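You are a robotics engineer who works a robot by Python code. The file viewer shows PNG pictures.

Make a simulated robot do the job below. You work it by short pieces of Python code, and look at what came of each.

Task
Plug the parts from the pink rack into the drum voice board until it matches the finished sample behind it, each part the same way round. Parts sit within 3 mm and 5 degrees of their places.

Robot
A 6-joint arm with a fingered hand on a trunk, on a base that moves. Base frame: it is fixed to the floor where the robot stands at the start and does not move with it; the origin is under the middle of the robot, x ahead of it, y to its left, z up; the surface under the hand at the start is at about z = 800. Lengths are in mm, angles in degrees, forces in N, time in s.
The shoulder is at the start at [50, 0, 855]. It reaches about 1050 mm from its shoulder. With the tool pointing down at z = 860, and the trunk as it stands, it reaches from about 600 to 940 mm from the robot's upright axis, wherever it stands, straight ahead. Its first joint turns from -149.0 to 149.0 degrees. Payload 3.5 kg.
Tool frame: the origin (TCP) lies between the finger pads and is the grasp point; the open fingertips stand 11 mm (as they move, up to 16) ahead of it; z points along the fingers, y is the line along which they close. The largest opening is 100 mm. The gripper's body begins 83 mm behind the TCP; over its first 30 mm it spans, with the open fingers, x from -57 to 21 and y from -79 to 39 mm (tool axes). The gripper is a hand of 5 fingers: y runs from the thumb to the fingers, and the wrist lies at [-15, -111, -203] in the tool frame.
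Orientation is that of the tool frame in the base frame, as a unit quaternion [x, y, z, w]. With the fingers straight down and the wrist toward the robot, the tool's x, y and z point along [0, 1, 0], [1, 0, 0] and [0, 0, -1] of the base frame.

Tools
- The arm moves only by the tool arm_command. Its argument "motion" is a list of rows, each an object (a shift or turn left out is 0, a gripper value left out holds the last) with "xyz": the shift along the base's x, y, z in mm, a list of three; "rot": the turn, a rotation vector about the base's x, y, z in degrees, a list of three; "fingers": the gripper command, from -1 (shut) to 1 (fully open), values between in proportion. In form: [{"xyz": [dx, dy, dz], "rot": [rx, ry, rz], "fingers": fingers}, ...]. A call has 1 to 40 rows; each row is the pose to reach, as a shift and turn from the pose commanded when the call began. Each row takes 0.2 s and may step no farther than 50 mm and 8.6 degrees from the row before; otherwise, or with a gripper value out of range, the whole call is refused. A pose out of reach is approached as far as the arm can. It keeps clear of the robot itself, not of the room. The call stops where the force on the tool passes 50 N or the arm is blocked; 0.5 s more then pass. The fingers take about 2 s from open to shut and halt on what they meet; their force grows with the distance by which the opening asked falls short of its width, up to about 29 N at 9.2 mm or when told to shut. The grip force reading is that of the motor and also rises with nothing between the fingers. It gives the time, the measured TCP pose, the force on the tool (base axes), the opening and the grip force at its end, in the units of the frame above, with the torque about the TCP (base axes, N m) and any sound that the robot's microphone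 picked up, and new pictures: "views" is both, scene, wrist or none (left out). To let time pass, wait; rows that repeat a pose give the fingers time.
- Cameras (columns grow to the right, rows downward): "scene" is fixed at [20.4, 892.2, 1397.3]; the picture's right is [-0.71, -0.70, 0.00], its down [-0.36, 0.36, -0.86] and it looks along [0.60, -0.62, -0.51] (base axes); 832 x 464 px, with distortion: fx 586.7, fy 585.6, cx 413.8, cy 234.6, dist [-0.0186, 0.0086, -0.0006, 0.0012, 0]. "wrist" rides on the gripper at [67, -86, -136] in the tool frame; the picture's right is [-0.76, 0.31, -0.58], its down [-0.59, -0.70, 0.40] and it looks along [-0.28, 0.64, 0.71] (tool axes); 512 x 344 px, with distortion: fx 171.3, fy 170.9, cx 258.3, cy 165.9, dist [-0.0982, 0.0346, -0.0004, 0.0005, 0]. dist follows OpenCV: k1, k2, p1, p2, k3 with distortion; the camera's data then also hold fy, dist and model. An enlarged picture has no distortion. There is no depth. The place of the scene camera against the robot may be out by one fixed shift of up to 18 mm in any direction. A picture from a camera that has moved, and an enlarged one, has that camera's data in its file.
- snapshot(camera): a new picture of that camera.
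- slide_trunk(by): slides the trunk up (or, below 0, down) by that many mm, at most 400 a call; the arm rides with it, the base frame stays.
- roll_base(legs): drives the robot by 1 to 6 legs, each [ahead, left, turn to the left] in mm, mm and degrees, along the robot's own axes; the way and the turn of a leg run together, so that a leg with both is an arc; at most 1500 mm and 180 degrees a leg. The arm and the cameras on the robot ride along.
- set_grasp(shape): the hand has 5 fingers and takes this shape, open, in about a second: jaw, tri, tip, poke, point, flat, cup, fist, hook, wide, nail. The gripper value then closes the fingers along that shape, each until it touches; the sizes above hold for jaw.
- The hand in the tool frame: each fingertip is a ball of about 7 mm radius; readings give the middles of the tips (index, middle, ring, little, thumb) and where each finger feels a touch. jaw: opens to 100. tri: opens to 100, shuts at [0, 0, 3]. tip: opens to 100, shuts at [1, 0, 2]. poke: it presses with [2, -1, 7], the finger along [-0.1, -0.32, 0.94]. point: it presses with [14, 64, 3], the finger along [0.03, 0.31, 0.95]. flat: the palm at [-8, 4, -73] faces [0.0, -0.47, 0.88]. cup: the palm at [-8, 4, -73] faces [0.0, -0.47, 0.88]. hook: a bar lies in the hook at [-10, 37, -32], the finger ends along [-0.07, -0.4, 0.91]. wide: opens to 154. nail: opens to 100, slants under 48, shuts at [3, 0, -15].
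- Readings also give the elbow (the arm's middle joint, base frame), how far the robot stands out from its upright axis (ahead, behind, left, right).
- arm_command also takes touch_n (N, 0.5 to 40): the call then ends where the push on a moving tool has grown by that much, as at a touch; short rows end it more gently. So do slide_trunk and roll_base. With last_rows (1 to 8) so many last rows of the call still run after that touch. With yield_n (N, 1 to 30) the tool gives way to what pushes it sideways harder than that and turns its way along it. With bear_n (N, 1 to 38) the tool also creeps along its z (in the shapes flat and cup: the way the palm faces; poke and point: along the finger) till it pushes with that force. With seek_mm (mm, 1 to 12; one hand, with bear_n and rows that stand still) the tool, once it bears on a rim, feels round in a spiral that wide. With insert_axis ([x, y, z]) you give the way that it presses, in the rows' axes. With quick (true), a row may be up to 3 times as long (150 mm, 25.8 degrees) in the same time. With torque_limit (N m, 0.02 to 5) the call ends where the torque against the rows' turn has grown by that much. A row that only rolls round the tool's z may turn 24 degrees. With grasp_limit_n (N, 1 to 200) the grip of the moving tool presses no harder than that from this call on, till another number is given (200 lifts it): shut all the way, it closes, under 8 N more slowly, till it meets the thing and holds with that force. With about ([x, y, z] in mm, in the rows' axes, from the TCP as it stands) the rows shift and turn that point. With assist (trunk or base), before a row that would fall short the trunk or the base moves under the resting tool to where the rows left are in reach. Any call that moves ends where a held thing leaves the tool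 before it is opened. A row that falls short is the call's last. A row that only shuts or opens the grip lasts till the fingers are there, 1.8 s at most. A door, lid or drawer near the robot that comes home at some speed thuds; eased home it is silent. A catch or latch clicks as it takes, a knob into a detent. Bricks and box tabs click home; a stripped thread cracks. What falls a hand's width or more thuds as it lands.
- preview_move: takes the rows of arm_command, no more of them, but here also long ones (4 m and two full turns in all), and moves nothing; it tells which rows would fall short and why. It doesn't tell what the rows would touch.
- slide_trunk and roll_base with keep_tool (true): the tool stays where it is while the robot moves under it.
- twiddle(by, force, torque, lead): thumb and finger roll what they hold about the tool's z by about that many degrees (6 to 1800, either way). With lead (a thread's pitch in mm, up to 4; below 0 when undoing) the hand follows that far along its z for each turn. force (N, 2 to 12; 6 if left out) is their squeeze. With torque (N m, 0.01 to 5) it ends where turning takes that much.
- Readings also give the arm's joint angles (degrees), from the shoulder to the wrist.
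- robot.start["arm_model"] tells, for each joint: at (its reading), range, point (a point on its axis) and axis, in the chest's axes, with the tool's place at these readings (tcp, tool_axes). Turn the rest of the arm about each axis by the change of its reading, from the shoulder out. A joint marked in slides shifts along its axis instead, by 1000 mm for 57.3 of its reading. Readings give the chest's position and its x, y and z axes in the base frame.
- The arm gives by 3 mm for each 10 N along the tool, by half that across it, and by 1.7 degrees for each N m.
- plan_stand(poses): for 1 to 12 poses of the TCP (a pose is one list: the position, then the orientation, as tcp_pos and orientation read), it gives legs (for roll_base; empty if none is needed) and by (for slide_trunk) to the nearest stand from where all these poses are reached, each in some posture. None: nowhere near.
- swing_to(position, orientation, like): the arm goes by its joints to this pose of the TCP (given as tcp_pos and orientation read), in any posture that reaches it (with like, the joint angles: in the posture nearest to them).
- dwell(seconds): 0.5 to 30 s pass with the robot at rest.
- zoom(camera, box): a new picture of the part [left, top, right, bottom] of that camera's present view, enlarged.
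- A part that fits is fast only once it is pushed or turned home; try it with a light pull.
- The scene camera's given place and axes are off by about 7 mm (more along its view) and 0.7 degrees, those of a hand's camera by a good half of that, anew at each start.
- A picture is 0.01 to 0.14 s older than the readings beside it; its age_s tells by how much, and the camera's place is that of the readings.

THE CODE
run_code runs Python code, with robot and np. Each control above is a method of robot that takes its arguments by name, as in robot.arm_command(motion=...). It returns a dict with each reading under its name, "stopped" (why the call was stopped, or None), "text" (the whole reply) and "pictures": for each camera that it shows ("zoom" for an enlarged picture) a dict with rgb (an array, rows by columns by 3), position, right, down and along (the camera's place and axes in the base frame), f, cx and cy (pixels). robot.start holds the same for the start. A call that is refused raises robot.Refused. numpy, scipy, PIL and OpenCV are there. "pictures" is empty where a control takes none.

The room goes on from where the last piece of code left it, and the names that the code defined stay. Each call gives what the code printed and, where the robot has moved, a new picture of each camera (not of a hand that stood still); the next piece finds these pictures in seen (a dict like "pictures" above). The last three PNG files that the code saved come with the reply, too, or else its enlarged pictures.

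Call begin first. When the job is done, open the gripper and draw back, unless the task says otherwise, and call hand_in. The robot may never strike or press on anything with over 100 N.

Request:
begin()

```text
The code runs in /workdir/runs/start0.
time_s: 0.0
tcp_pos: [739.2, -63.8, 1098.0]
orientation: [0.707, 0.707, 0.0, 0.0]
wrist_force: [-0.4, -0.4, -0.2]
moment: [-0.01, 0.0, 0.01]
gripper_width: 99.9
gripper_force: 0.1
shape: jaw
fingertips: [[6.0, 55.0, -0.5], [-11.6, 56.5, 4.6], [-28.1, 56.6, 0.3], [-42.9, 52.7, -20.4], [0.0, -57.7, 2.5]]
joint angles: [7.8, 127.3, 0.0, 14.6, 4.7, -90.6, -6.2]
elbow: [551.6, -69.5, 1240.2]
trunk travel left (down, up): [-350.0, 360.0]
robot x, y, heading: [1.6, -6.2, 0.0]
stands out: [810.0, 310.0, 314.0, 310.0]
chest position: [0.1, -0.4, 855.9]
chest axes: [[1.0, 0.0, 0.0005], [0.0, 1.0, -0.0005], [-0.0005, 0.0005, 1.0]]
at 0 s; pictures: scene, wrist
```

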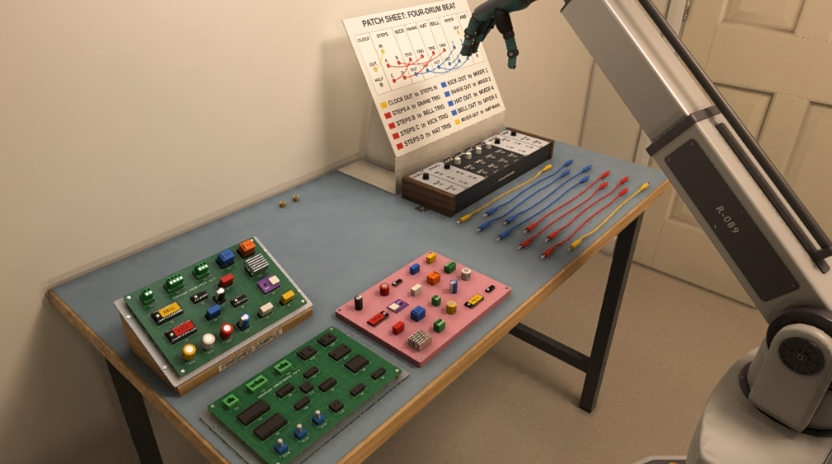

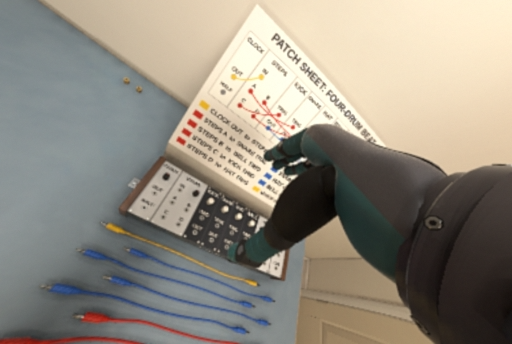

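```python
from PIL import Image
import json
print(robot.start.keys())
print(robot.start['arm_model'])
for k,v in robot.start['pictures'].items():
    print(k,{a:b for a,b in v.items() if a!='rgb'})
Z={}
for n,b in dict(sample=[105,225,325,400],rack=[325,240,520,375],board=[190,315,420,464]).items():
    r=robot.zoom(camera='scene',box=b)
    Z[n]=r['pictures']['zoom']
    print(n,Z[n]['rgb'].shape,{a:b for a,b in Z[n].items() if a!='rgb'})
    Image.fromarray(Z[n]['rgb']).save(n+'.png')
```

```text
dict_keys(['stopped', 'text', 'time_s', 'tcp_pos', 'orientation', 'wrist_force', 'moment', 'gripper_width', 'gripper_force', 'shape', 'fingertips', 'joint angles', 'elbow', 'trunk travel left (down, up)', 'robot x, y, heading', 'stands out', 'chest position', 'chest axes', 'pictures', 'arm_model'])
{'at': [7.8, 127.34, 0.0, 14.61, 4.68, -90.6, -6.19], 'range': [[-147.0, 147.0], [38.0, 138.0], [0.0, 0.0], [0.0, 19.0], [-164.0, 164.0], [-115.0, 115.0], [-172.0, 172.0]], 'point': [[50.4, -0.4, -129.7], [50.5, -0.4, 0.3], [334.1, -39.4, 218.5], [550.8, -69.1, 385.1], [550.8, -69.1, 385.1], [629.6, -79.9, 445.8], [668.7, -79.9, 393.8]], 'axis': [[-0.0005, 0.0005, -1.0], [-0.1356, -0.9908, -0.0004], [0.0, 0.0, 0.0], [0.788, -0.1081, 0.6061], [0.788, -0.1081, 0.6061], [-0.0861, -0.9941, -0.0654], [0.6014, 0.0004, -0.7989]], 'slides': [False, False, False, True, False, False, False], 'tcp': [740.7, -64.8, 242.8], 'tool_axes': [[0.0, 1.0, 0.0005], [1.0, 0.0, -0.0005], [-0.0005, 0.0005, -1.0]]}
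scene {'position': array([  20.4,  892.2, 1397.3]), 'right': array([-0.7149, -0.6992,  0.    ]), 'down': array([-0.3553,  0.3633, -0.8613]), 'along': array([ 0.6022, -0.6157, -0.5082]), 'f': 586.7, 'cx': 413.8, 'cy': 234.6, 'fy': 585.6, 'dist': array([-0.0186,  0.0086, -0.0006,  0.0012,  0.    ]), 'model': 'radial', 'age_s': 0.102}
wrist {'position': array([ 654. ,    2.1, 1233.6]), 'right': array([ 0.3067, -0.7565,  0.5776]), 'down': array([-0.7022, -0.5895, -0.3994]), 'along': array([ 0.6426, -0.2831, -0.712 ]), 'f': 171.3, 'cx': 258.3, 'cy': 165.9, 'fy': 170.9, 'dist': array([-0.0982,  0.0346, -0.0004,  0.0005,  0.    ]), 'model': 'radial', 'age_s': 0.047}
sample (461, 832, 3) {'position': array([  20.4,  892.2, 1397.3]), 'right': array([-0.7149, -0.6992,  0.    ]), 'down': array([-0.3553,  0.3633, -0.8613]), 'along': array([ 0.6022, -0.6157, -0.5082]), 'f': 1530.4, 'cx': 937.8, 'cy': 24.9, 'age_s': 0.102}
rack (461, 832, 3) {'position': array([  20.4,  892.2, 1397.3]), 'right': array([-0.7149, -0.6992,  0.    ]), 'down': array([-0.3553,  0.3633, -0.8613]), 'along': array([ 0.6022, -0.6157, -0.5082]), 'f': 1994.6, 'cx': 386.5, 'cy': -18.7, 'age_s': 0.102}
board (461, 832, 3) {'position': array([  20.4,  892.2, 1397.3]), 'right': array([-0.7149, -0.6992,  0.    ]), 'down': array([-0.3553,  0.3633, -0.8613]), 'along': array([ 0.6022, -0.6157, -0.5082]), 'f': 1792.6, 'cx': 750.9, 'cy': -246.3, 'age_s': 0.102}
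at 0 s; pictures: sample.png, rack.png, board.png
```

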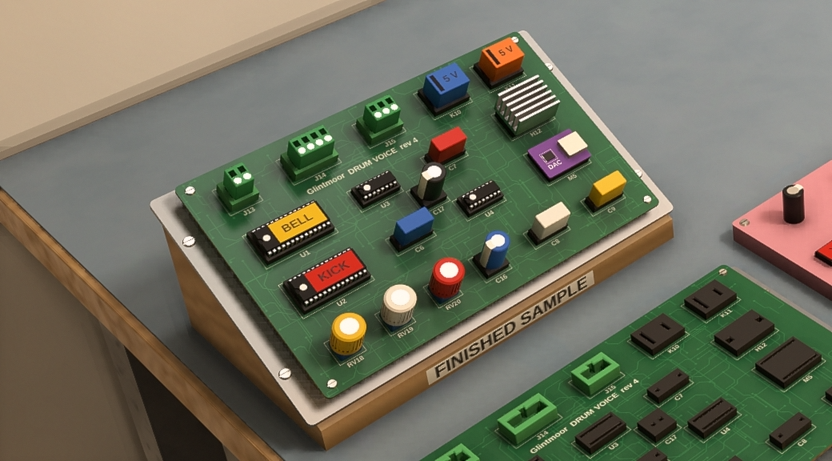

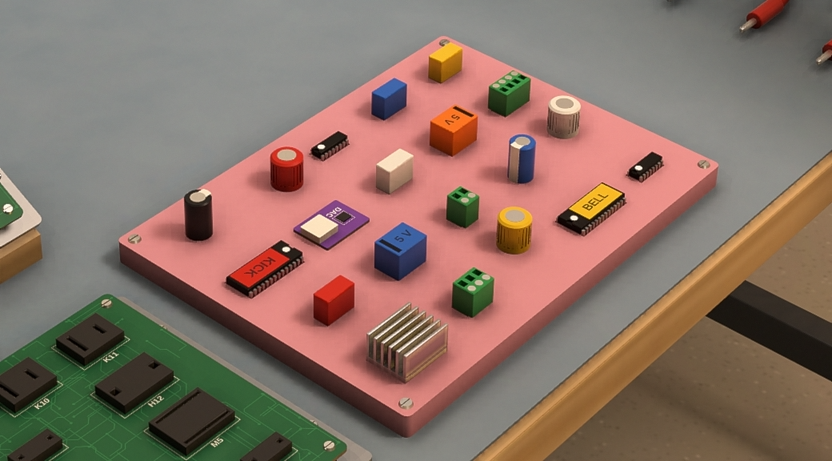

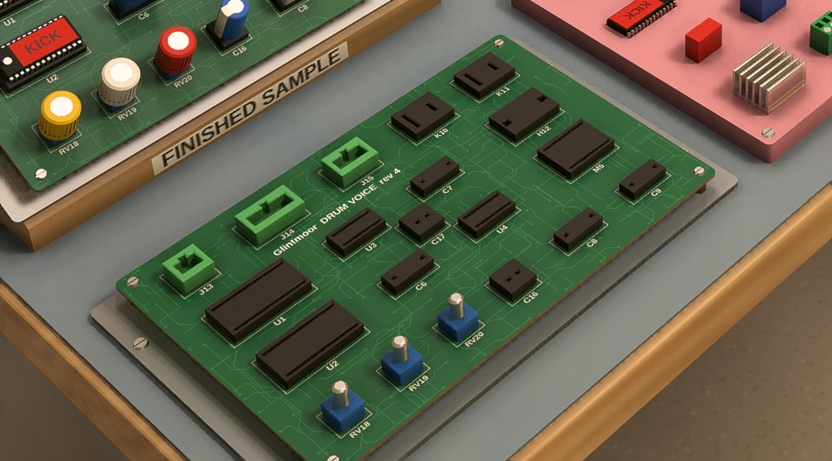

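```python
import time
def zoom(cam,box,name=None):
    r=robot.zoom(camera=cam,box=[int(round(b)) for b in box])
    z=r['pictures']['zoom']
    if name: Image.fromarray(z['rgb']).save(name+'.png')
    return z
def ray(p,u,v):
    if 'dist' in p:
        import cv2
        K=np.array([[p['f'],0,p['cx']],[0,p['fy'],p['cy']],[0,0,1]])
        x,y=cv2.undistortPoints(np.array([[[u,v]]],float),K,np.array(p['dist']))[0,0]
    else:
        x=(u-p['cx'])/p['f'];y=(v-p['cy'])/p['f']
    d=np.array(p['along'])+x*np.array(p['right'])+y*np.array(p['down'])
    return np.array(p['position'],float),d/np.linalg.norm(d)
def onz(p,u,v,z):
    o,d=ray(p,u,v);return o+d*(z-o[2])/d[2]
for uv in [(134,239),(444,42),(704,164),(406,403)]: print('rack',onz(Z['rack'],*uv,820).round())
for uv in [(133,282),(499,42),(699,171),(333,459)]: print('board',onz(Z['board'],*uv,815).round())
S=robot.start['pictures']['scene']
for uv in [(47,291),(335,172),(668,184),(368,460)]: print('table',onz(S,*uv,800).round())
Z['s1']=zoom('scene',[120,290,260,370],'s1')
Z['s2']=zoom('scene',[180,232,320,312],'s2')
Z['s3']=zoom('scene',[170,280,310,360],'s3')
```

```text
rack [623. 445. 820.]
rack [637. 217. 820.]
rack [469. 210. 820.]
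rack [455. 436. 820.]
board [589. 688. 815.]
board [602. 479. 815.]
board [464. 472. 815.]
board [453. 679. 815.]
table [1048.  752.  800.]
table [1077.   87.  800.]
table [ 465. -417.  800.]
table [391. 594. 800.]
at 0 s; pictures: s1.png, s2.png, s3.png
```

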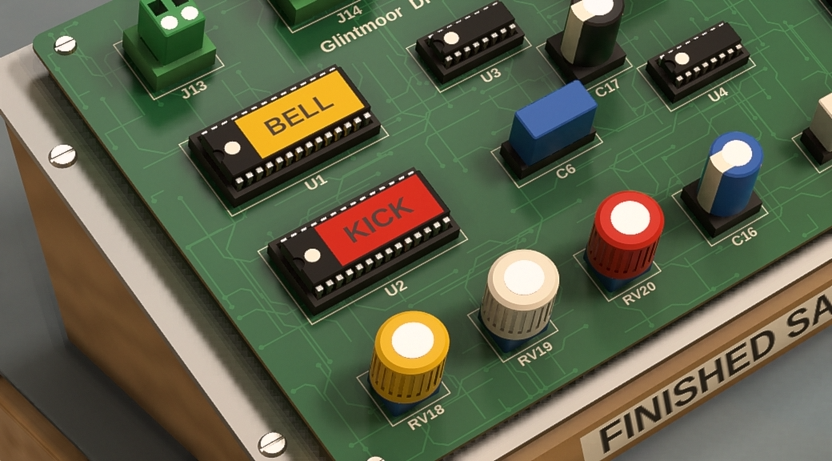

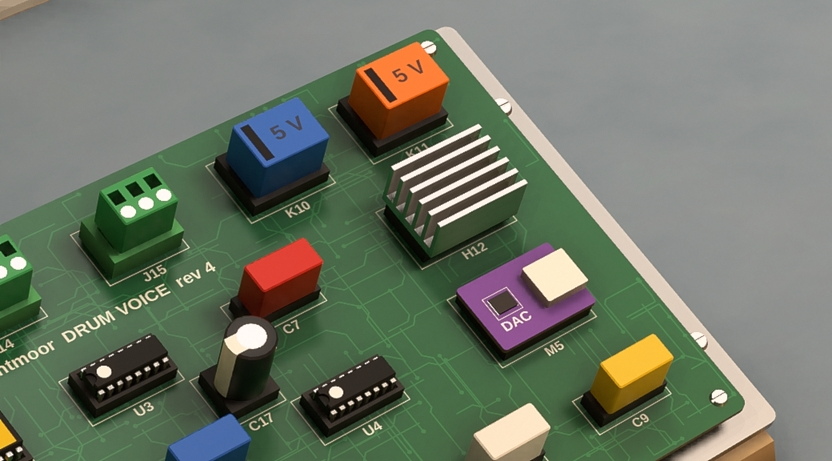

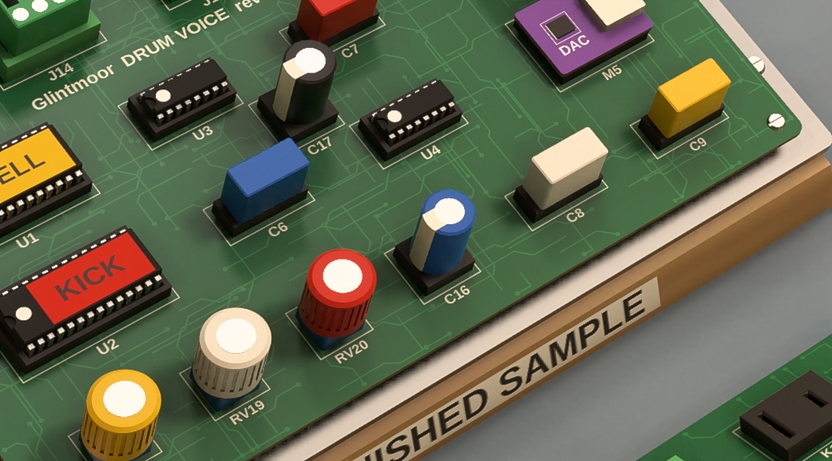

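```python
from scipy.spatial.transform import Rotation as Rot
def tile(ims,name,cols=2):
    h=max(i.shape[0] for i in ims);w=max(i.shape[1] for i in ims)
    rows=(len(ims)+cols-1)//cols
    out=np.zeros((rows*h,cols*w,3),np.uint8)
    for k,i in enumerate(ims): out[(k//cols)*h:(k//cols)*h+i.shape[0],(k%cols)*w:(k%cols)*w+i.shape[1]]=i
    Image.fromarray(out).save(name+'.png')
Z0={}
for n,b in dict(r1=[330,270,450,337],r2=[400,245,520,312],r3=[345,300,465,367],r4=[400,280,520,347],b1=[200,370,320,437],b2=[280,320,400,387],b3=[230,397,350,464],b4=[290,355,410,422]).items():
    Z0[n]=zoom('scene',b)
tile([Z0[k]['rgb'] for k in ['r1','r2','r3','r4']],'a')
tile([Z0[k]['rgb'] for k in ['b1','b2','b3','b4']],'b')
print(Z0['r1']['f'])
R0=Rot.from_quat([0.7071068,0.7071068,0,0])
def Ryaw(y): return Rot.from_euler('z',y,degrees=True)*R0
def ik(p,R,bx,by,zs):
    w=np.array(p)+R.apply([-15,-111,-203])
    az=np.arctan2(w[1]-by,w[0]-bx)
    s=np.array([bx+50.4,by,zs])
    d=w-s;L=np.linalg.norm(d);d/=L
    h=R.apply([0,.6014,.7989])
    return round(L),round(np.degrees(np.arcsin(d[2]))),round(np.degrees(np.arccos(d@h)))
for bx,by,zs in [(-150,400,1050),(-150,400,1200)]:
  print(bx,by,zs)
  for p in [(470,230,830),(620,230,830),(470,430,830),(620,430,830),(470,670,830),(590,670,830)]:
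    print(p,[(y,ik(p,Ryaw(y),bx,by,zs)) for y in (-86,4,94,184)])
```

```text
4018.6
-150 400 1050
(470, 230, 830) [(-86, (550, -2, 82)), (4, (499, -2, 56)), (94, (655, -1, 106)), (184, (695, -1, 124))]
(620, 230, 830) [(-86, (700, -1, 84)), (4, (640, -2, 55)), (94, (793, -1, 104)), (184, (842, -1, 125))]
(470, 430, 830) [(-86, (565, -2, 95)), (4, (460, -2, 51)), (94, (598, -2, 96)), (184, (682, -1, 126))]
(620, 430, 830) [(-86, (711, -1, 93)), (4, (610, -2, 52)), (94, (747, -1, 95)), (184, (831, -1, 126))]
(470, 670, 830) [(-86, (666, -1, 107)), (4, (522, -2, 55)), (94, (614, -2, 82)), (184, (740, -1, 123))]
(590, 670, 830) [(-86, (768, -1, 104)), (4, (631, -2, 54)), (94, (730, -1, 84)), (184, (851, -1, 124))]
-150 400 1200
(470, 230, 830) [(-86, (575, -17, 70)), (4, (526, -19, 40)), (94, (676, -14, 95)), (184, (715, -14, 112))]
(620, 230, 830) [(-86, (719, -13, 74)), (4, (661, -15, 42)), (94, (811, -12, 95)), (184, (859, -11, 115))]
(470, 430, 830) [(-86, (589, -16, 83)), (4, (489, -20, 33)), (94, (621, -16, 84)), (184, (701, -14, 113))]
(620, 430, 830) [(-86, (730, -13, 84)), (4, (632, -15, 38)), (94, (765, -13, 86)), (184, (848, -11, 116))]
(470, 670, 830) [(-86, (686, -14, 96)), (4, (548, -18, 40)), (94, (636, -15, 71)), (184, (758, -13, 112))]
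(590, 670, 830) [(-86, (785, -12, 95)), (4, (652, -15, 41)), (94, (749, -13, 75)), (184, (867, -11, 114))]
at 0 s; pictures: a.png, b.png
```

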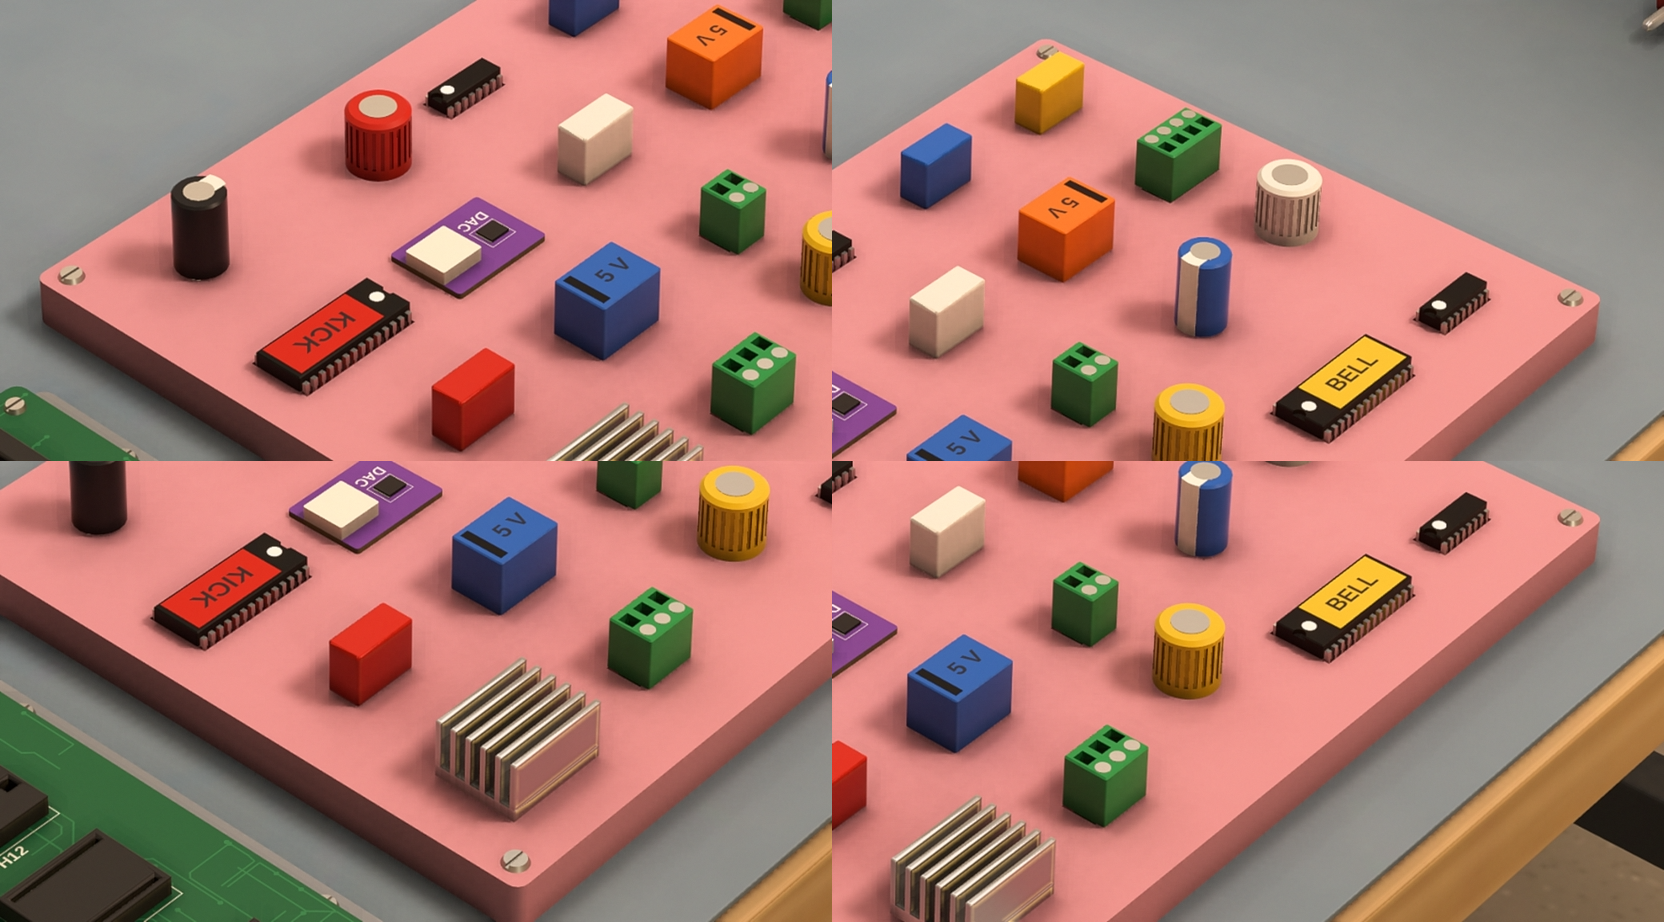

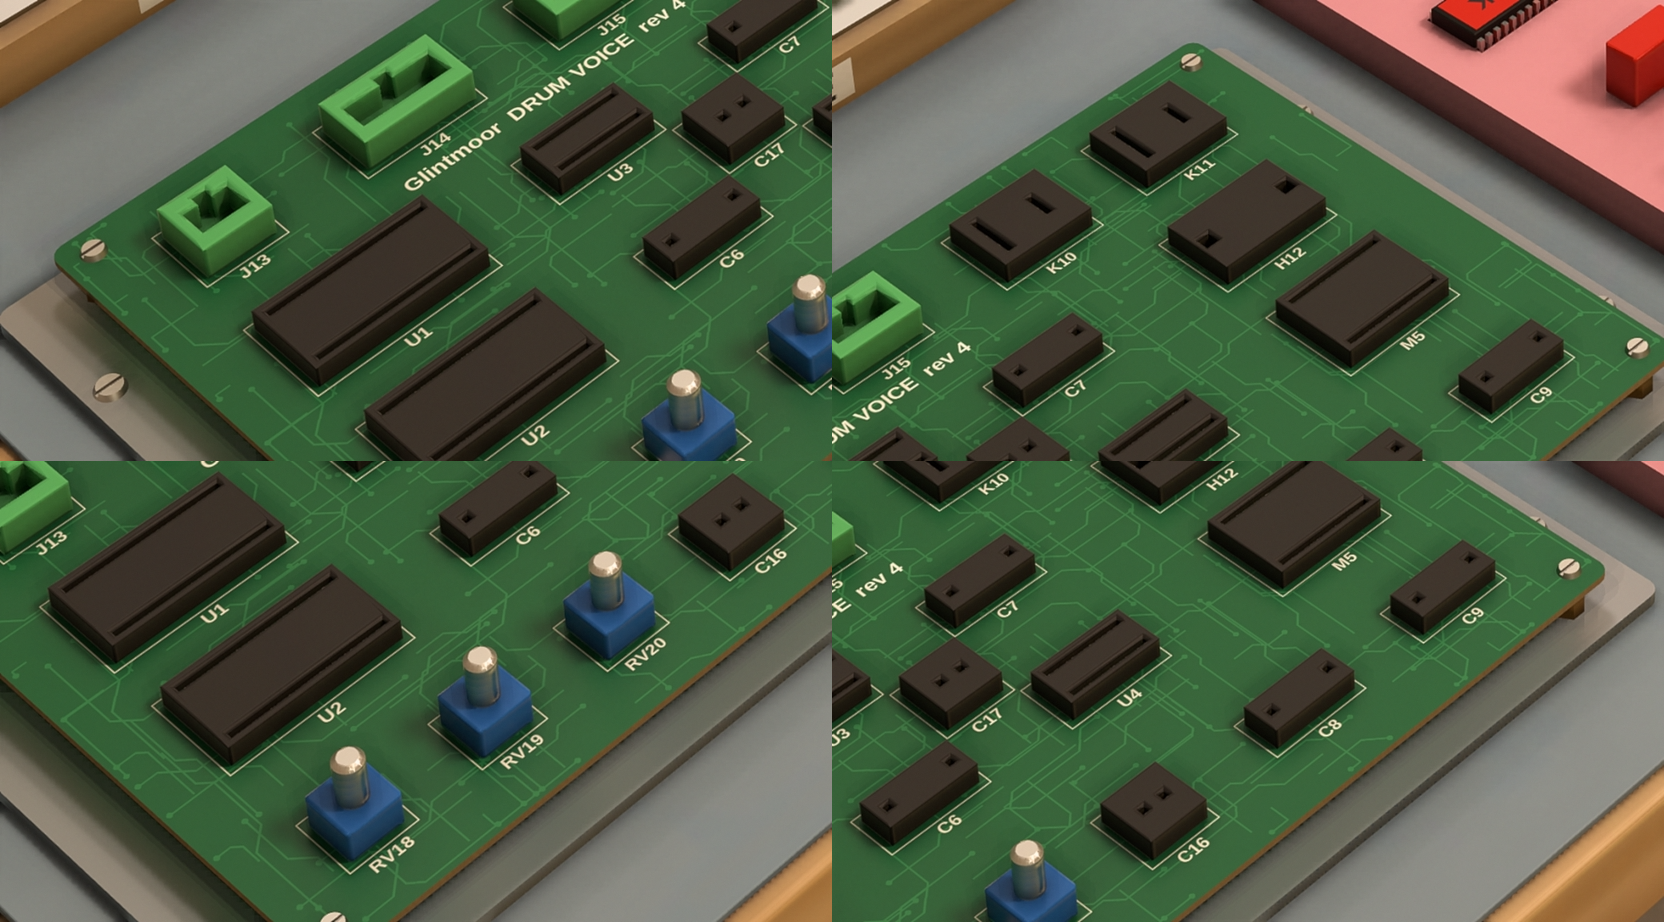

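```python
r=robot.slide_trunk(by=250); print(r['text'])
r=robot.roll_base(legs=[[-170,0,0],[0,385,0]]); print(r['text'])
```

```text
time_s: 3.6
tcp_pos: [740.7, -63.4, 1346.5]
orientation: [0.707, 0.707, 0.0, 0.001]
wrist_force: [-0.5, 0.2, 0.2]
moment: [0.01, -0.02, 0.05]
gripper_width: 99.9
gripper_force: 0.0
shape: jaw
fingertips: [[6.0, 55.0, -0.5], [-11.6, 56.5, 4.6], [-28.1, 56.6, 0.3], [-42.9, 52.7, -20.4], [0.0, -57.7, 2.5]]
joint angles: [7.8, 127.3, 0.0, 14.6, 4.7, -90.6, -6.2]
elbow: [551.3, -66.3, 1489.2]
trunk travel left (down, up): [-600.0, 110.0]
robot x, y, heading: [1.6, -6.2, 0.0]
stands out: [811.0, 310.0, 314.0, 310.0]
chest position: [-0.0, 0.2, 1102.9]
chest axes: [[1.0, 0.0, 0.0006], [0.0, 1.0, -0.0005], [-0.0006, 0.0005, 1.0]]
time_s: 7.5
tcp_pos: [566.6, 328.9, 1347.6]
orientation: [0.703, 0.711, 0.001, 0.001]
wrist_force: [0.5, 0.0, 0.4]
moment: [-0.03, -0.01, 0.03]
gripper_width: 99.9
gripper_force: 0.0
shape: jaw
fingertips: [[6.0, 55.0, -0.5], [-11.6, 56.5, 4.6], [-28.1, 56.6, 0.3], [-42.9, 52.7, -20.4], [0.0, -57.7, 2.5]]
joint angles: [7.8, 127.4, 0.0, 14.7, 4.6, -90.7, -6.2]
elbow: [375.6, 321.3, 1491.0]
trunk travel left (down, up): [-598.0, 112.0]
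robot x, y, heading: [-176.1, 384.0, 1.2]
stands out: [811.0, 327.0, 315.0, 310.0]
chest position: [-174.5, 383.0, 1103.6]
chest axes: [[0.9999, 0.0128, 0.0006], [-0.0128, 0.9999, -0.0007], [-0.0006, 0.0007, 1.0]]
at 7 s; pictures: scene, wrist
```

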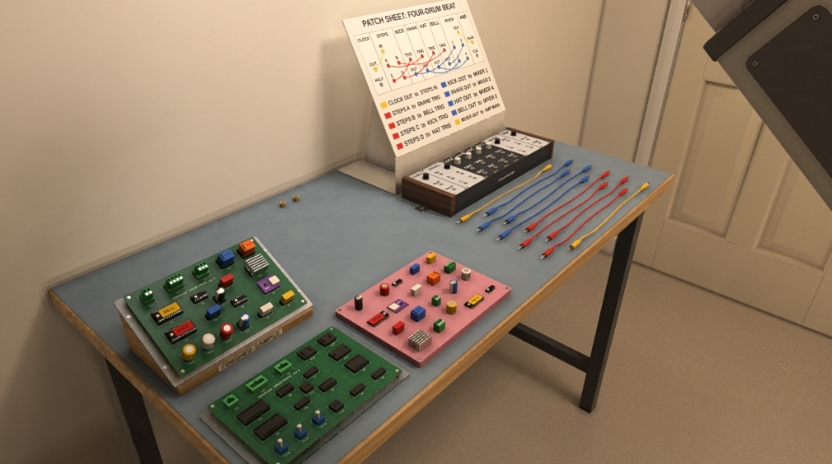

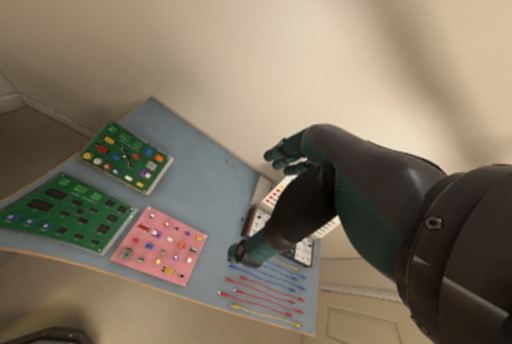

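```python
print({k:v for k,v in r.items() if k not in('text','pictures')})
ST={'r':r}
def upd(r):
    ST['r']=r;return r
def P(): return np.array(ST['r']['tcp_pos'],float)
def Rq(): return Rot.from_quat(ST['r']['orientation'])
def brief(r=None):
    r=r or ST['r']
    e=(Rot.from_quat(r['orientation'])*R0.inv()).as_euler('xyz',degrees=True)
    return f"t={r['time_s']} p={r['tcp_pos']} rpy={e.round(2).tolist()} F={r['wrist_force']} w={r['gripper_width']} gf={r['gripper_force']} stop={r['stopped']}"
def cmd(rows,**k):
    return upd(robot.arm_command(motion=rows,**k))
def rows_to(dp,rv,step=30,astep=6,fingers=None):
    dp=np.array(dp,float);rv=np.array(rv,float)
    n=int(max(1,np.ceil(np.linalg.norm(dp)/step),np.ceil(np.linalg.norm(rv)/astep)))
    rows=[]
    for i in range(1,n+1):
        d={'xyz':(dp*i/n).tolist(),'rot':(rv*i/n).tolist()}
        if fingers is not None:d['fingers']=fingers
        rows.append(d)
    return rows
def goto(p,R=None,step=30,astep=6,fingers=None,**k):
    rv=np.zeros(3) if R is None else (R*Rq().inv()).as_rotvec(degrees=True)
    return cmd(rows_to(np.array(p)-P(),rv,step,astep,fingers),**k)
print(brief(goto([560,330,960],Ryaw(4))))
ims=[]
for sh in ['tip','nail','tri']:
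    r=upd(robot.set_grasp(shape=sh))
    for f in [0,-0.4,-0.7,-0.85,-1]:
        r=cmd([{'fingers':f}]*2)
        print(sh,f,r['gripper_width'],r['gripper_force'],r['fingertips'])
        if f==-0.7:
            ims.append(zoom('scene',[300,100,560,330])['rgb']);ims.append(zoom('wrist',[150,100,400,290])['rgb'])
    cmd([{'fingers':0}]*2)
print(brief())
tile(ims,'a')
```

```text
{'stopped': None, 'time_s': 7.5, 'tcp_pos': [566.6, 328.9, 1347.6], 'orientation': [0.703, 0.711, 0.001, 0.001], 'wrist_force': [0.5, 0.0, 0.4], 'moment': [-0.03, -0.01, 0.03], 'gripper_width': 99.9, 'gripper_force': 0.0, 'shape': 'jaw', 'fingertips': [[6.0, 55.0, -0.5], [-11.6, 56.5, 4.6], [-28.1, 56.6, 0.3], [-42.9, 52.7, -20.4], [0.0, -57.7, 2.5]], 'joint angles': [7.8, 127.4, 0.0, 14.7, 4.6, -90.7, -6.2], 'elbow': [375.6, 321.3, 1491.0], 'trunk travel left (down, up)': [-598.0, 112.0], 'robot x, y, heading': [-176.1, 384.0, 1.2], 'stands out': [811.0, 327.0, 315.0, 310.0], 'chest position': [-174.5, 383.0, 1103.6], 'chest axes': [[0.9999, 0.0128, 0.0006], [-0.0128, 0.9999, -0.0007], [-0.0006, 0.0007, 1.0]]}
t=10.5 p=[558.9, 330.1, 960.2] rpy=[-0.08, -0.08, 3.89] F=[-0.9, -0.2, 0.1] w=99.9 gf=0.1 stop=None
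tip 0 55.1 0.1 [[0.1, 31.9, 4.3], [-8.7, -12.3, -33.2], [-23.7, -17.2, -39.5], [-33.5, -15.8, -48.7], [-0.9, -33.4, 2.8]]
tip -0.4 27.5 0.1 [[-0.1, 21.7, 4.9], [-8.7, -12.3, -33.2], [-23.7, -17.2, -39.5], [-33.5, -15.8, -48.7], [0.1, -22.7, 3.5]]
tip -0.7 19.9 0.1 [[0.7, 15.2, 2.8], [-8.3, -11.7, -32.0], [-24.3, -16.8, -41.2], [-33.5, -15.8, -48.7], [0.3, -17.0, 2.7]]
tip -0.85 17.5 0.0 [[1.3, 10.6, 1.9], [-8.3, -11.7, -32.0], [-24.3, -16.8, -41.2], [-34.1, -15.8, -48.8], [-0.1, -10.6, 2.6]]
tip -1 4.5 0.0 [[1.4, 13.6, 2.9], [-9.3, -10.8, -32.1], [-24.3, -16.8, -41.2], [-33.9, -17.0, -48.2], [1.3, -7.8, 4.3]]
nail 0 49.9 0.1 [[1.3, 32.3, -12.1], [-9.3, -12.1, -32.2], [-24.3, -16.8, -41.2], [-34.6, -15.5, -48.8], [1.3, -31.2, -11.9]]
nail -0.4 28.9 0.1 [[0.9, 22.0, -13.5], [-9.3, -12.1, -32.2], [-24.3, -16.8, -41.2], [-33.6, -16.2, -48.7], [1.7, -21.7, -15.5]]
nail -0.7 15.1 0.0 [[3.6, 14.6, -14.5], [-8.4, -12.1, -33.0], [-24.3, -16.8, -41.2], [-32.8, -16.2, -49.0], [3.1, -14.9, -15.2]]
nail -0.85 7.9 0.0 [[4.2, 11.4, -14.6], [-8.7, -11.5, -32.3], [-24.0, -16.8, -40.6], [-34.4, -15.9, -49.1], [3.2, -11.1, -14.5]]
nail -1 0.0 28.6 [[4.8, 3.5, -16.6], [-9.3, -11.1, -34.0], [-23.9, -16.7, -41.8], [-32.7, -16.3, -49.6], [3.2, -5.9, -15.5]]
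tri 0 50.6 0.1 [[9.0, 32.6, 3.7], [-8.3, 32.3, 4.4], [-24.3, -17.0, -41.0], [-32.9, -16.2, -49.3], [0.0, -31.5, 2.6]]
tri -0.4 29.7 0.1 [[8.6, 22.3, 4.4], [-9.1, 21.3, 3.3], [-24.3, -17.0, -41.0], [-32.9, -16.2, -49.3], [-0.4, -22.8, 3.8]]
tri -0.7 16.1 0.0 [[9.0, 13.7, 4.4], [-9.6, 14.6, 3.5], [-24.3, -17.0, -41.0], [-32.9, -16.2, -49.3], [-0.5, -16.1, 2.4]]
tri -0.85 7.7 0.0 [[8.4, 10.4, 2.7], [-9.2, 10.9, 4.3], [-24.3, -17.0, -41.0], [-32.9, -16.2, -49.3], [0.1, -10.4, 3.3]]
tri -1 0.0 28.7 [[8.2, 4.4, 0.9], [-9.9, -1.3, 1.2], [-22.5, -17.9, -43.9], [-31.7, -17.0, -52.5], [0.2, 0.4, 0.4]]
t=45.0 p=[559.1, 329.9, 960.5] rpy=[-0.08, -0.08, 3.89] F=[-0.1, -1.1, 0.6] w=49.9 gf=0.1 stop=None
at 45 s; pictures: scene, wrist, a.png
```

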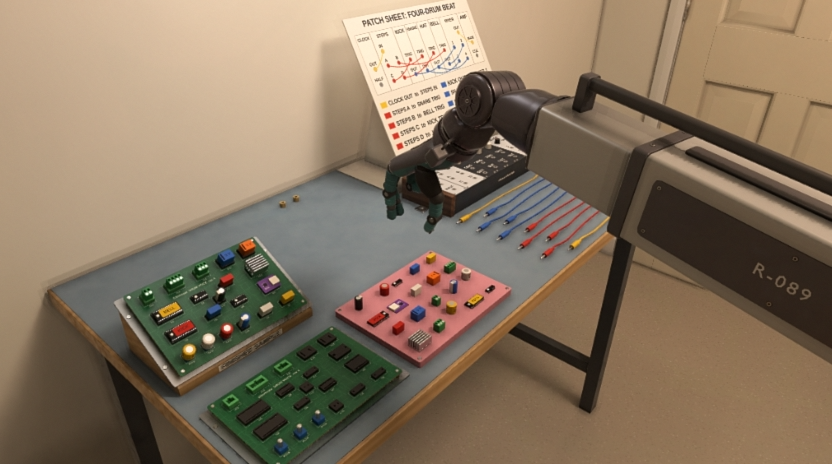

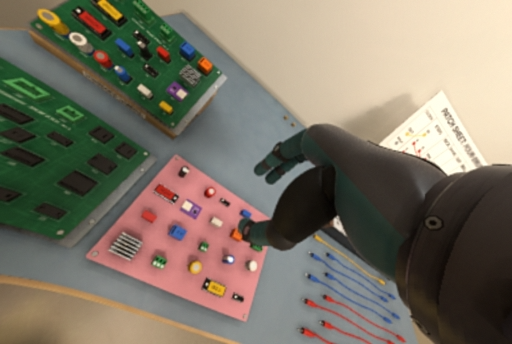

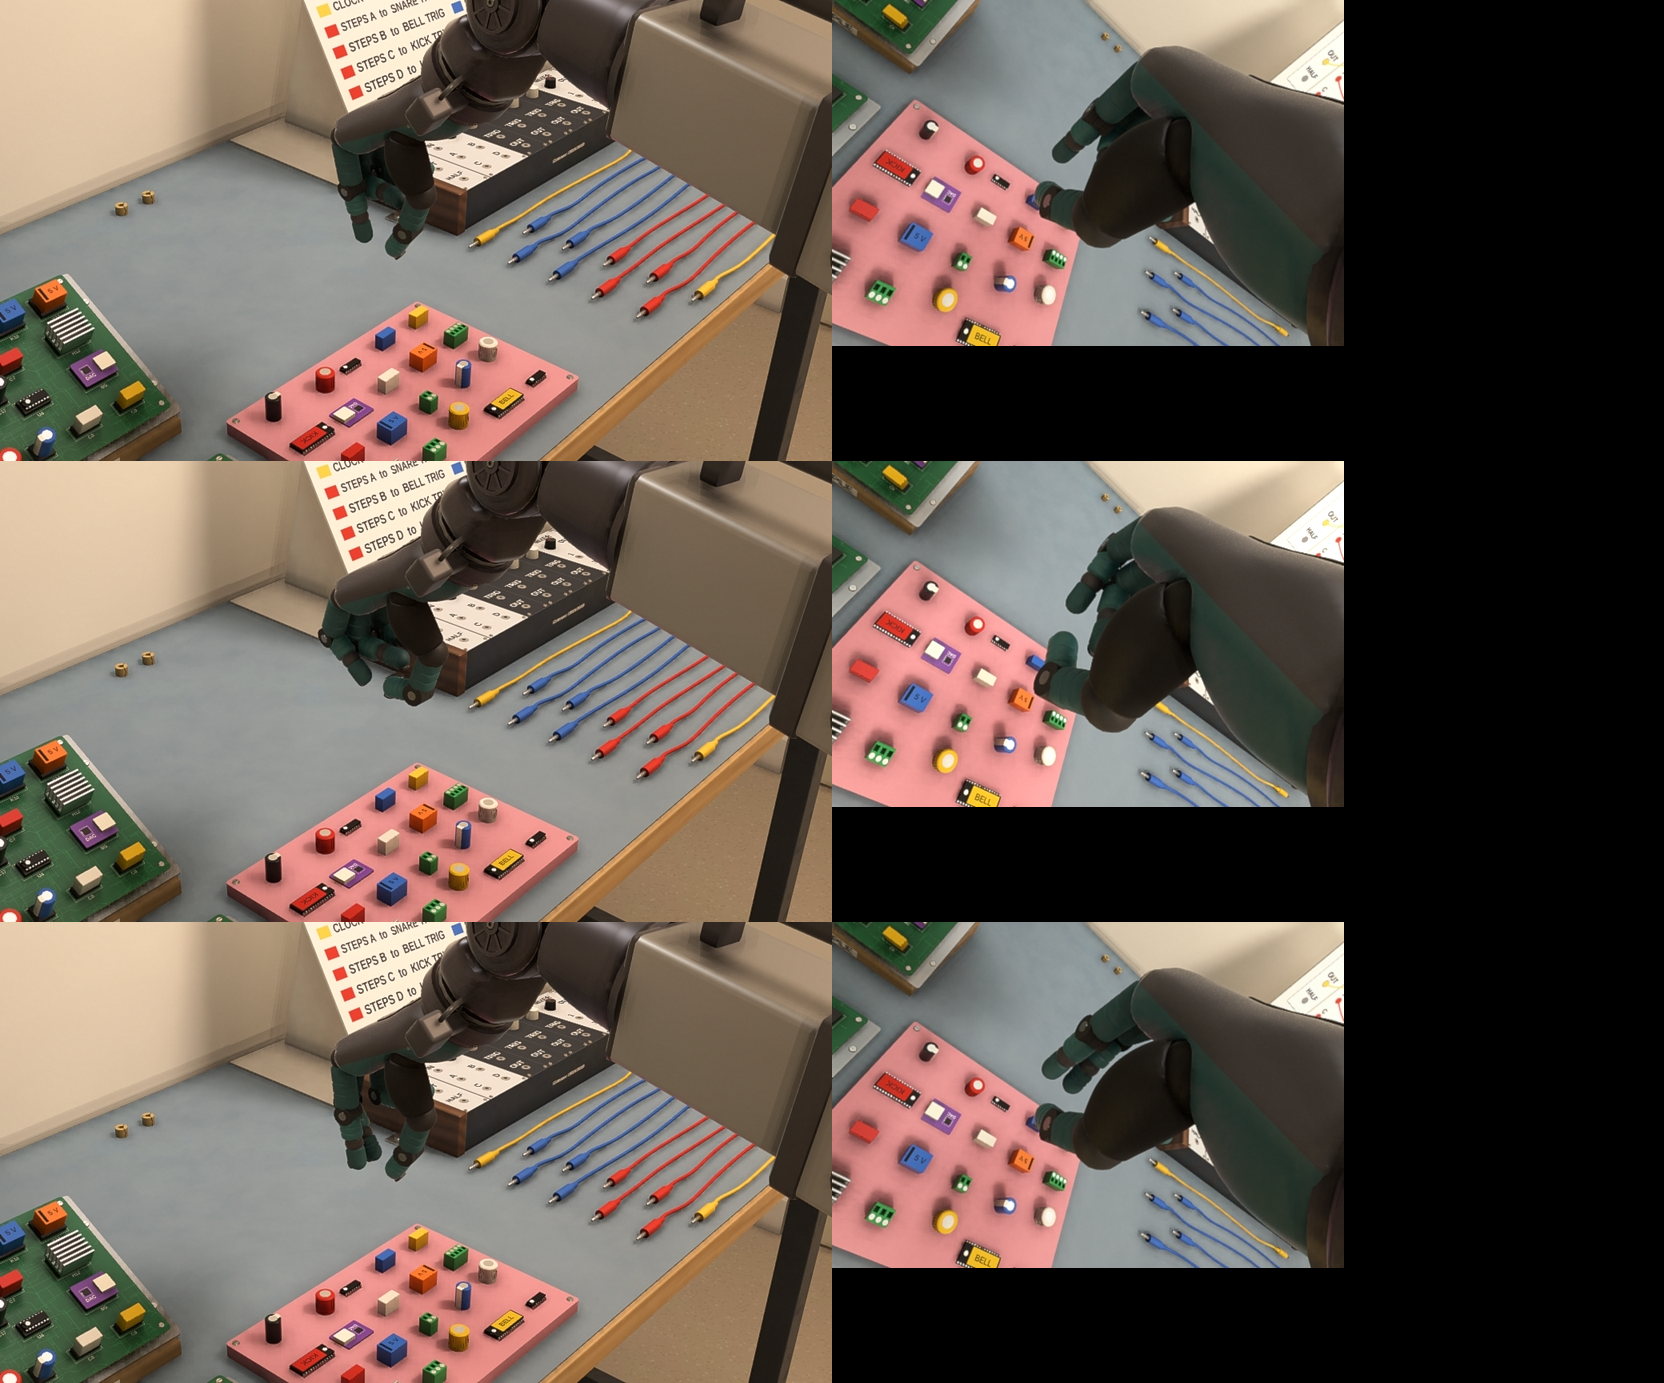

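```python
import cv2
def camR(p):
    M=np.array([p['right'],p['down'],p['along']],float).T
    U,_,V=np.linalg.svd(M);return U@V
CAL={'scene':np.zeros(7),'wrist':np.zeros(7)}   # shift (cam axes), rotvec deg, focal scale
def pose(p,cal=None):
    d=(cal or CAL)[p['cam']]
    R=camR(p);return np.array(p['position'],float)+R@d[:3],R@Rot.from_rotvec(d[3:6],degrees=True).as_matrix(),1+d[6]
def proj(p,X,cal=None):
    o,R,s=pose(p,cal);c=(np.asarray(X,float)-o)@R
    x=c[...,0]/c[...,2]*s;y=c[...,1]/c[...,2]*s
    if 'dist' in p:
        k1,k2,p1,p2,k3=p['dist'];r2=x*x+y*y;g=1+k1*r2+k2*r2*r2
        x,y=x*g+2*p1*x*y+p2*(r2+2*x*x),y*g+p1*(r2+2*y*y)+2*p2*x*y
    return np.stack([p['f']*x+p['cx'],p.get('fy',p['f'])*y+p['cy']],-1)
def ray(p,u,v,cal=None):
    o,R,s=pose(p,cal)
    if 'dist' in p:
        K=np.array([[p['f'],0,p['cx']],[0,p['fy'],p['cy']],[0,0,1]])
        x,y=cv2.undistortPoints(np.array([[[u,v]]],float),K,np.array(p['dist']))[0,0]
    else: x=(u-p['cx'])/p['f'];y=(v-p['cy'])/p['f']
    d=R@np.array([x/s,y/s,1]);return o,d/np.linalg.norm(d)
def zoom(cam,box,name=None):
    r=robot.zoom(camera=cam,box=[int(round(b)) for b in box])
    z=r['pictures']['zoom'];z['cam']=cam
    if name: Image.fromarray(z['rgb']).save(name+'.png')
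    return z
def snap(cam):
    r=robot.snapshot(camera=cam);z=r['pictures'][cam];z['cam']=cam;return z
for d in (Z,Z0):
    for z in d.values(): z['cam']='scene'
SC=snap('scene')
SIZE={'scene':(832,464),'wrist':(512,344)}
def zoom_at(full,X,mag,name=None):
    cam=full['cam'];W,H=SIZE[cam];u,v=proj(full,X);w=W/mag;h=H/mag
    u=np.clip(u,w/2,W-w/2);v=np.clip(v,h/2,H-h/2)
    return zoom(cam,[u-w/2,v-h/2,u+w/2,v+h/2],name)
upd(robot.set_grasp(shape='tip'))
for i in range(4):
    r=cmd([{'fingers':-0.7}]*2);print(r['time_s'],r['gripper_width'],r['fingertips'][0],r['fingertips'][4])
print(brief(goto([540,540,900],Ryaw(4))))
t=time.time()
W=snap('wrist');a=zoom_at(W,[530,580,815],2);b=zoom_at(W,[530,580,815],4);c=zoom_at(W,P(),4);d=zoom_at(SC,P(),6)
print(time.time()-t,a['f'],b['f'],a['rgb'].shape)
tile([a['rgb'],b['rgb'],c['rgb'],d['rgb']],'a')
```

```text
49.2 12.3 [1.8, 13.6, 2.9] [-0.4, -12.2, 1.8]
49.9 14.2 [1.1, 14.4, 3.0] [0.0, -15.1, 2.8]
50.3 14.2 [1.1, 14.4, 3.0] [0.4, -15.4, 3.3]
50.8 14.2 [1.1, 14.4, 3.0] [0.4, -15.4, 3.3]
t=53.5 p=[542.0, 539.8, 898.0] rpy=[-0.07, 0.41, 4.3] F=[0.3, 0.8, 0.3] w=14.2 gf=0.0 stop=None
3.1351563930511475 319.6 640.6 (346, 512, 3)
at 54 s; pictures: scene, wrist, a.png
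```

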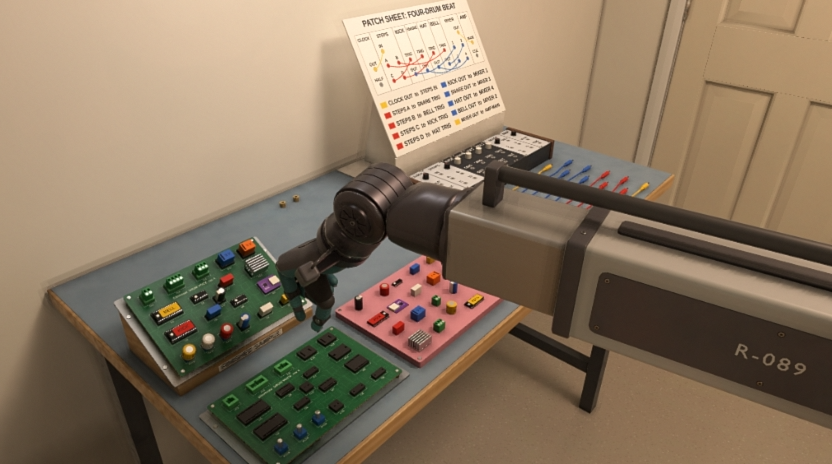

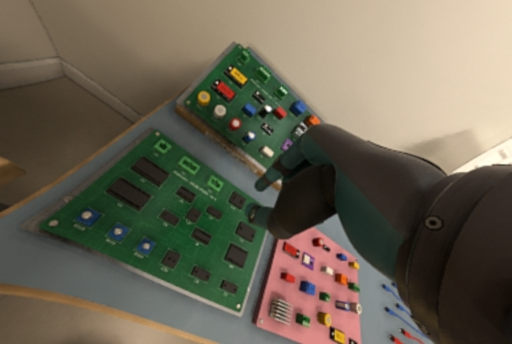

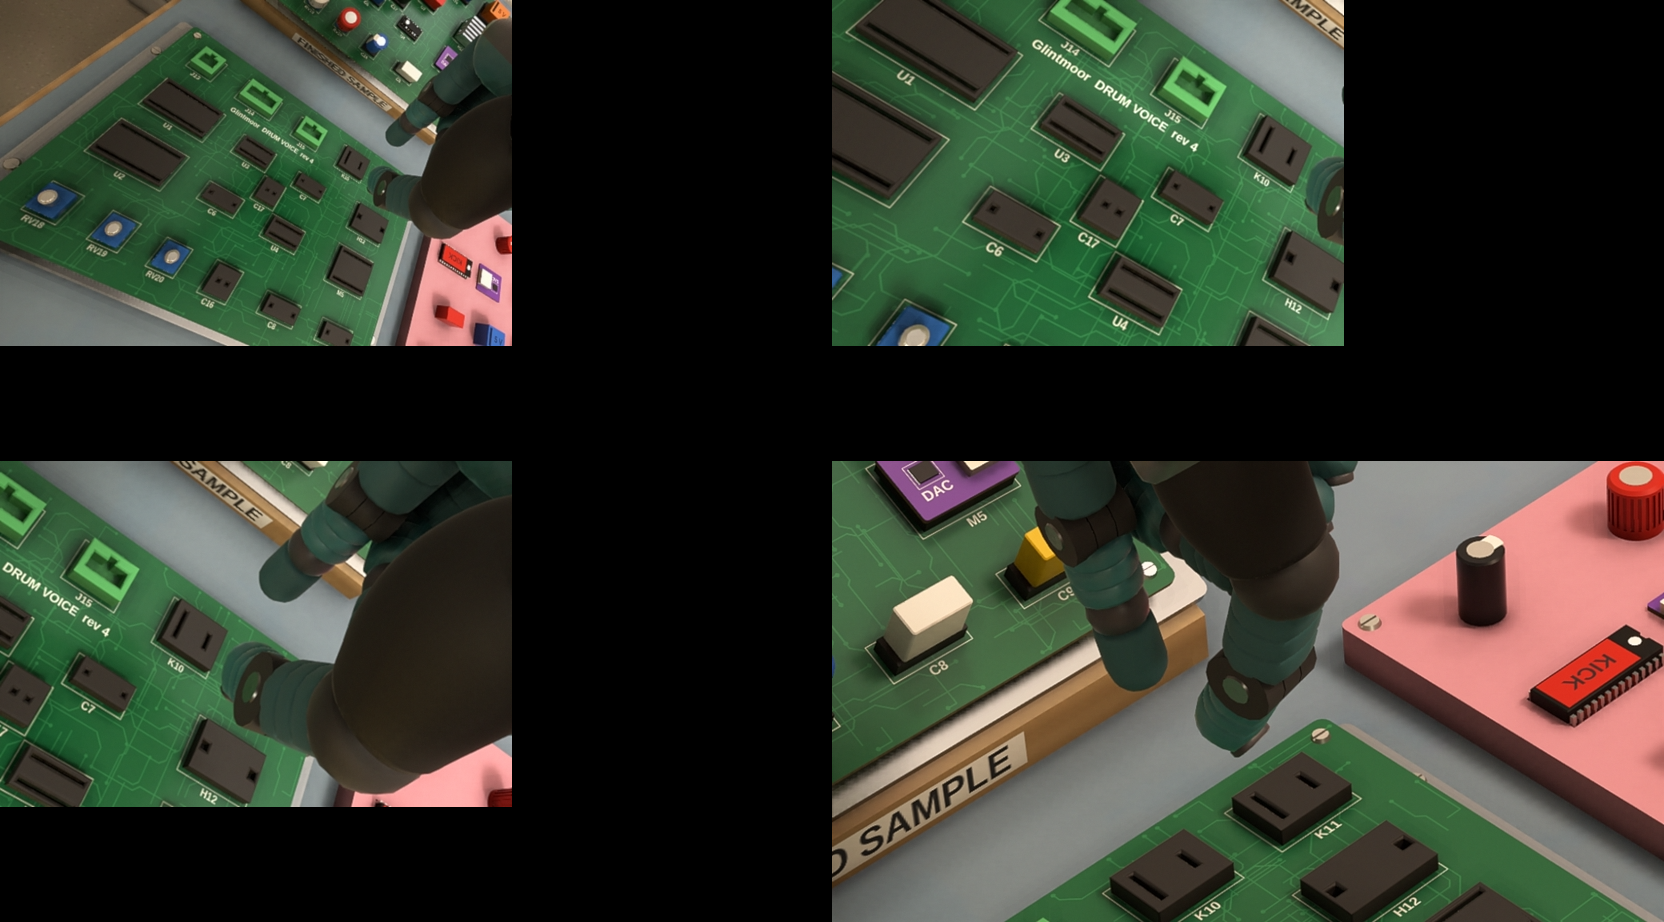

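```python
def hold(n=2,**k): return cmd([{}]*n,**k)
def yawof(R=None): return ((R or Rq())*R0.inv()).as_euler('xyz',degrees=True)[2]
def travel(p,yaw,tilt=(0,0),step=35,astep=7,settle=2,**k):
    # yaw goes through 0, never round the back
    y0=yawof();p0=P();Rs=Rq();p=np.array(p,float)
    if y0<-150:y0+=360
    Rt=Rot.from_rotvec([tilt[0],tilt[1],0],degrees=True)*Ryaw(yaw)
    if abs(yaw-y0)>120:
        travel((p0+p)/2,(y0+yaw)/2,step=step,astep=astep,settle=0);return travel(p,yaw,tilt,step,astep,settle,**k)
    rows=rows_to(p-p0,(Rt*Rs.inv()).as_rotvec(degrees=True),step,astep)
    return cmd(rows+[rows[-1]]*settle,**k)
def mosaic(full,pts,mag):
    cam=full['cam'];W,H=SIZE[cam];o,R,s=pose(full)
    pts=np.array(pts,float);c=(pts-o)@R
    pts=pts[(c[:,2]>20)&(np.hypot(c[:,0],c[:,1])<1.45*c[:,2])]
    uv=proj(full,pts);uv=uv[(uv[:,0]>5)&(uv[:,0]<W-5)&(uv[:,1]>5)&(uv[:,1]<H-5)]
    w=W/mag;h=H/mag;out=[]
    if len(uv)==0:return out
    lo=uv.min(0);hi=uv.max(0)
    nx=int(np.ceil((hi[0]-lo[0])/(w*.85)));ny=int(np.ceil((hi[1]-lo[1])/(h*.85)))
    for i in range(max(nx,1)):
        for j in range(max(ny,1)):
            u=lo[0]+(hi[0]-lo[0])*(i+.5)/max(nx,1);v=lo[1]+(hi[1]-lo[1])*(j+.5)/max(ny,1)
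            if ((abs(uv[:,0]-u)<w*.4)&(abs(uv[:,1]-v)<h*.4)).sum()<2: continue
            u=np.clip(u,w/2,W-w/2);v=np.clip(v,h/2,H-h/2)
            out.append(zoom(cam,[u-w/2,v-h/2,u+w/2,v+h/2]))
    return out
def grid(x0,x1,y0,y1,z,s=10):
    return np.array([(x,y,z) for x in np.arange(x0,x1+1,s) for y in np.arange(y0,y1+1,s)])
GB=grid(450,610,465,695,815);GR=grid(450,640,205,450,820)
VIEWS=[]
def view(tag,G,mag=3.5):
    W=snap('wrist');v=dict(tag=tag,full=W,tiles=mosaic(W,G,mag),p=P(),R=Rq(),r={k:x for k,x in ST['r'].items() if k!='pictures'});VIEWS.append(v);return v
for p,y,tl in [((560,500,890),4,(0,0)),((600,560,900),4,(0,0)),((580,620,890),49,(0,0)),((580,640,890),94,(0,0)),((540,600,890),94,(0,0)),((570,570,900),94,(12,0)),((570,520,900),4,(0,-12)),((520,500,890),-41,(0,0)),((470,520,890),-86,(0,0)),((500,480,890),-86,(0,0))]:
    travel(p,y,tl);a=brief();hold(3);v=view('board',GB);print(p,y,a,'|',P(),len(v['tiles']),ST['r']['joint angles'])
tile([v['full']['rgb'] for v in VIEWS],'a',3)
```

```text
(560, 500, 890) 4 t=54.4 p=[558.4, 497.5, 891.2] rpy=[0.24, -0.09, 3.89] F=[0.4, 0.4, -0.8] w=14.2 gf=0.1 stop=None | [558.4 497.7 891.4] 6 [-8.2, 89.1, 0.0, 5.7, -3.6, -52.1, 6.5]
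(600, 560, 900) 4 t=56.3 p=[603.4, 560.6, 900.2] rpy=[0.0, 0.0, 3.97] F=[-0.1, -0.8, 0.2] w=14.2 gf=0.0 stop=None | [603.3 560.4 900. ] 6 [-13.2, 90.0, 0.0, 8.9, -7.4, -53.6, 12.5]
(580, 620, 890) 49 t=59.2 p=[579.2, 620.4, 889.9] rpy=[-0.25, 0.03, 49.04] F=[0.1, -0.6, -0.7] w=14.2 gf=0.1 stop=None | [579.2 620.4 889.9] 6 [-11.8, 89.1, 0.0, 10.1, 24.3, -60.1, -43.4]
(580, 640, 890) 94 t=61.8 p=[579.4, 640.4, 890.6] rpy=[0.12, 0.23, 93.78] F=[-0.2, -0.2, -0.2] w=14.2 gf=0.0 stop=None | [579.  640.4 890.5] 6 [-10.7, 89.3, 0.0, 14.9, 36.6, -84.9, -84.3]
(540, 600, 890) 94 t=63.6 p=[539.6, 600.2, 891.0] rpy=[-0.11, 0.23, 94.36] F=[1.0, -0.2, -0.2] w=14.2 gf=0.1 stop=None | [539.7 600.2 890.8] 6 [-8.1, 89.2, 0.0, 12.4, 36.8, -86.7, -86.9]
(570, 570, 900) 94 t=65.8 p=[571.1, 570.0, 900.7] rpy=[-1.0, -12.03, 94.02] F=[0.5, 0.1, -0.1] w=14.2 gf=0.1 stop=None | [571.2 570.  900.7] 6 [-2.2, 87.8, 0.0, 13.7, 49.1, -88.7, -92.8]
(570, 520, 900) 4 t=69.6 p=[569.3, 520.3, 898.8] rpy=[-0.44, -12.33, 4.04] F=[-0.1, 0.1, 0.8] w=14.2 gf=0.0 stop=None | [569.3 520.2 898.7] 6 [-11.0, 86.9, 0.0, 4.3, -9.9, -38.3, 12.4]
(520, 500, 890) -41 t=72.4 p=[518.5, 499.9, 888.6] rpy=[0.1, -0.05, -41.33] F=[-0.8, -0.1, -0.3] w=14.2 gf=0.1 stop=None | [518.6 499.9 888.6] 6 [-17.2, 89.0, 0.0, 5.6, -32.9, -71.1, 65.1]
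(470, 520, 890) -86 t=75.5 p=[470.7, 519.3, 891.8] rpy=[0.01, 0.23, -86.1] F=[-0.3, -0.2, -0.1] w=14.2 gf=0.1 stop=None | [470.7 519.3 891.8] 6 [-22.4, 89.2, 0.0, 8.2, -35.0, -100.6, 106.0]
(500, 480, 890) -86 t=77.1 p=[500.2, 480.0, 888.0] rpy=[0.02, 0.46, -86.1] F=[0.1, 0.2, -0.1] w=14.2 gf=0.1 stop=None | [500.1 480.3 887.9] 6 [-18.1, 89.0, 0.0, 9.0, -35.6, -98.0, 102.7]
at 78 s; pictures: scene, wrist, a.png
```

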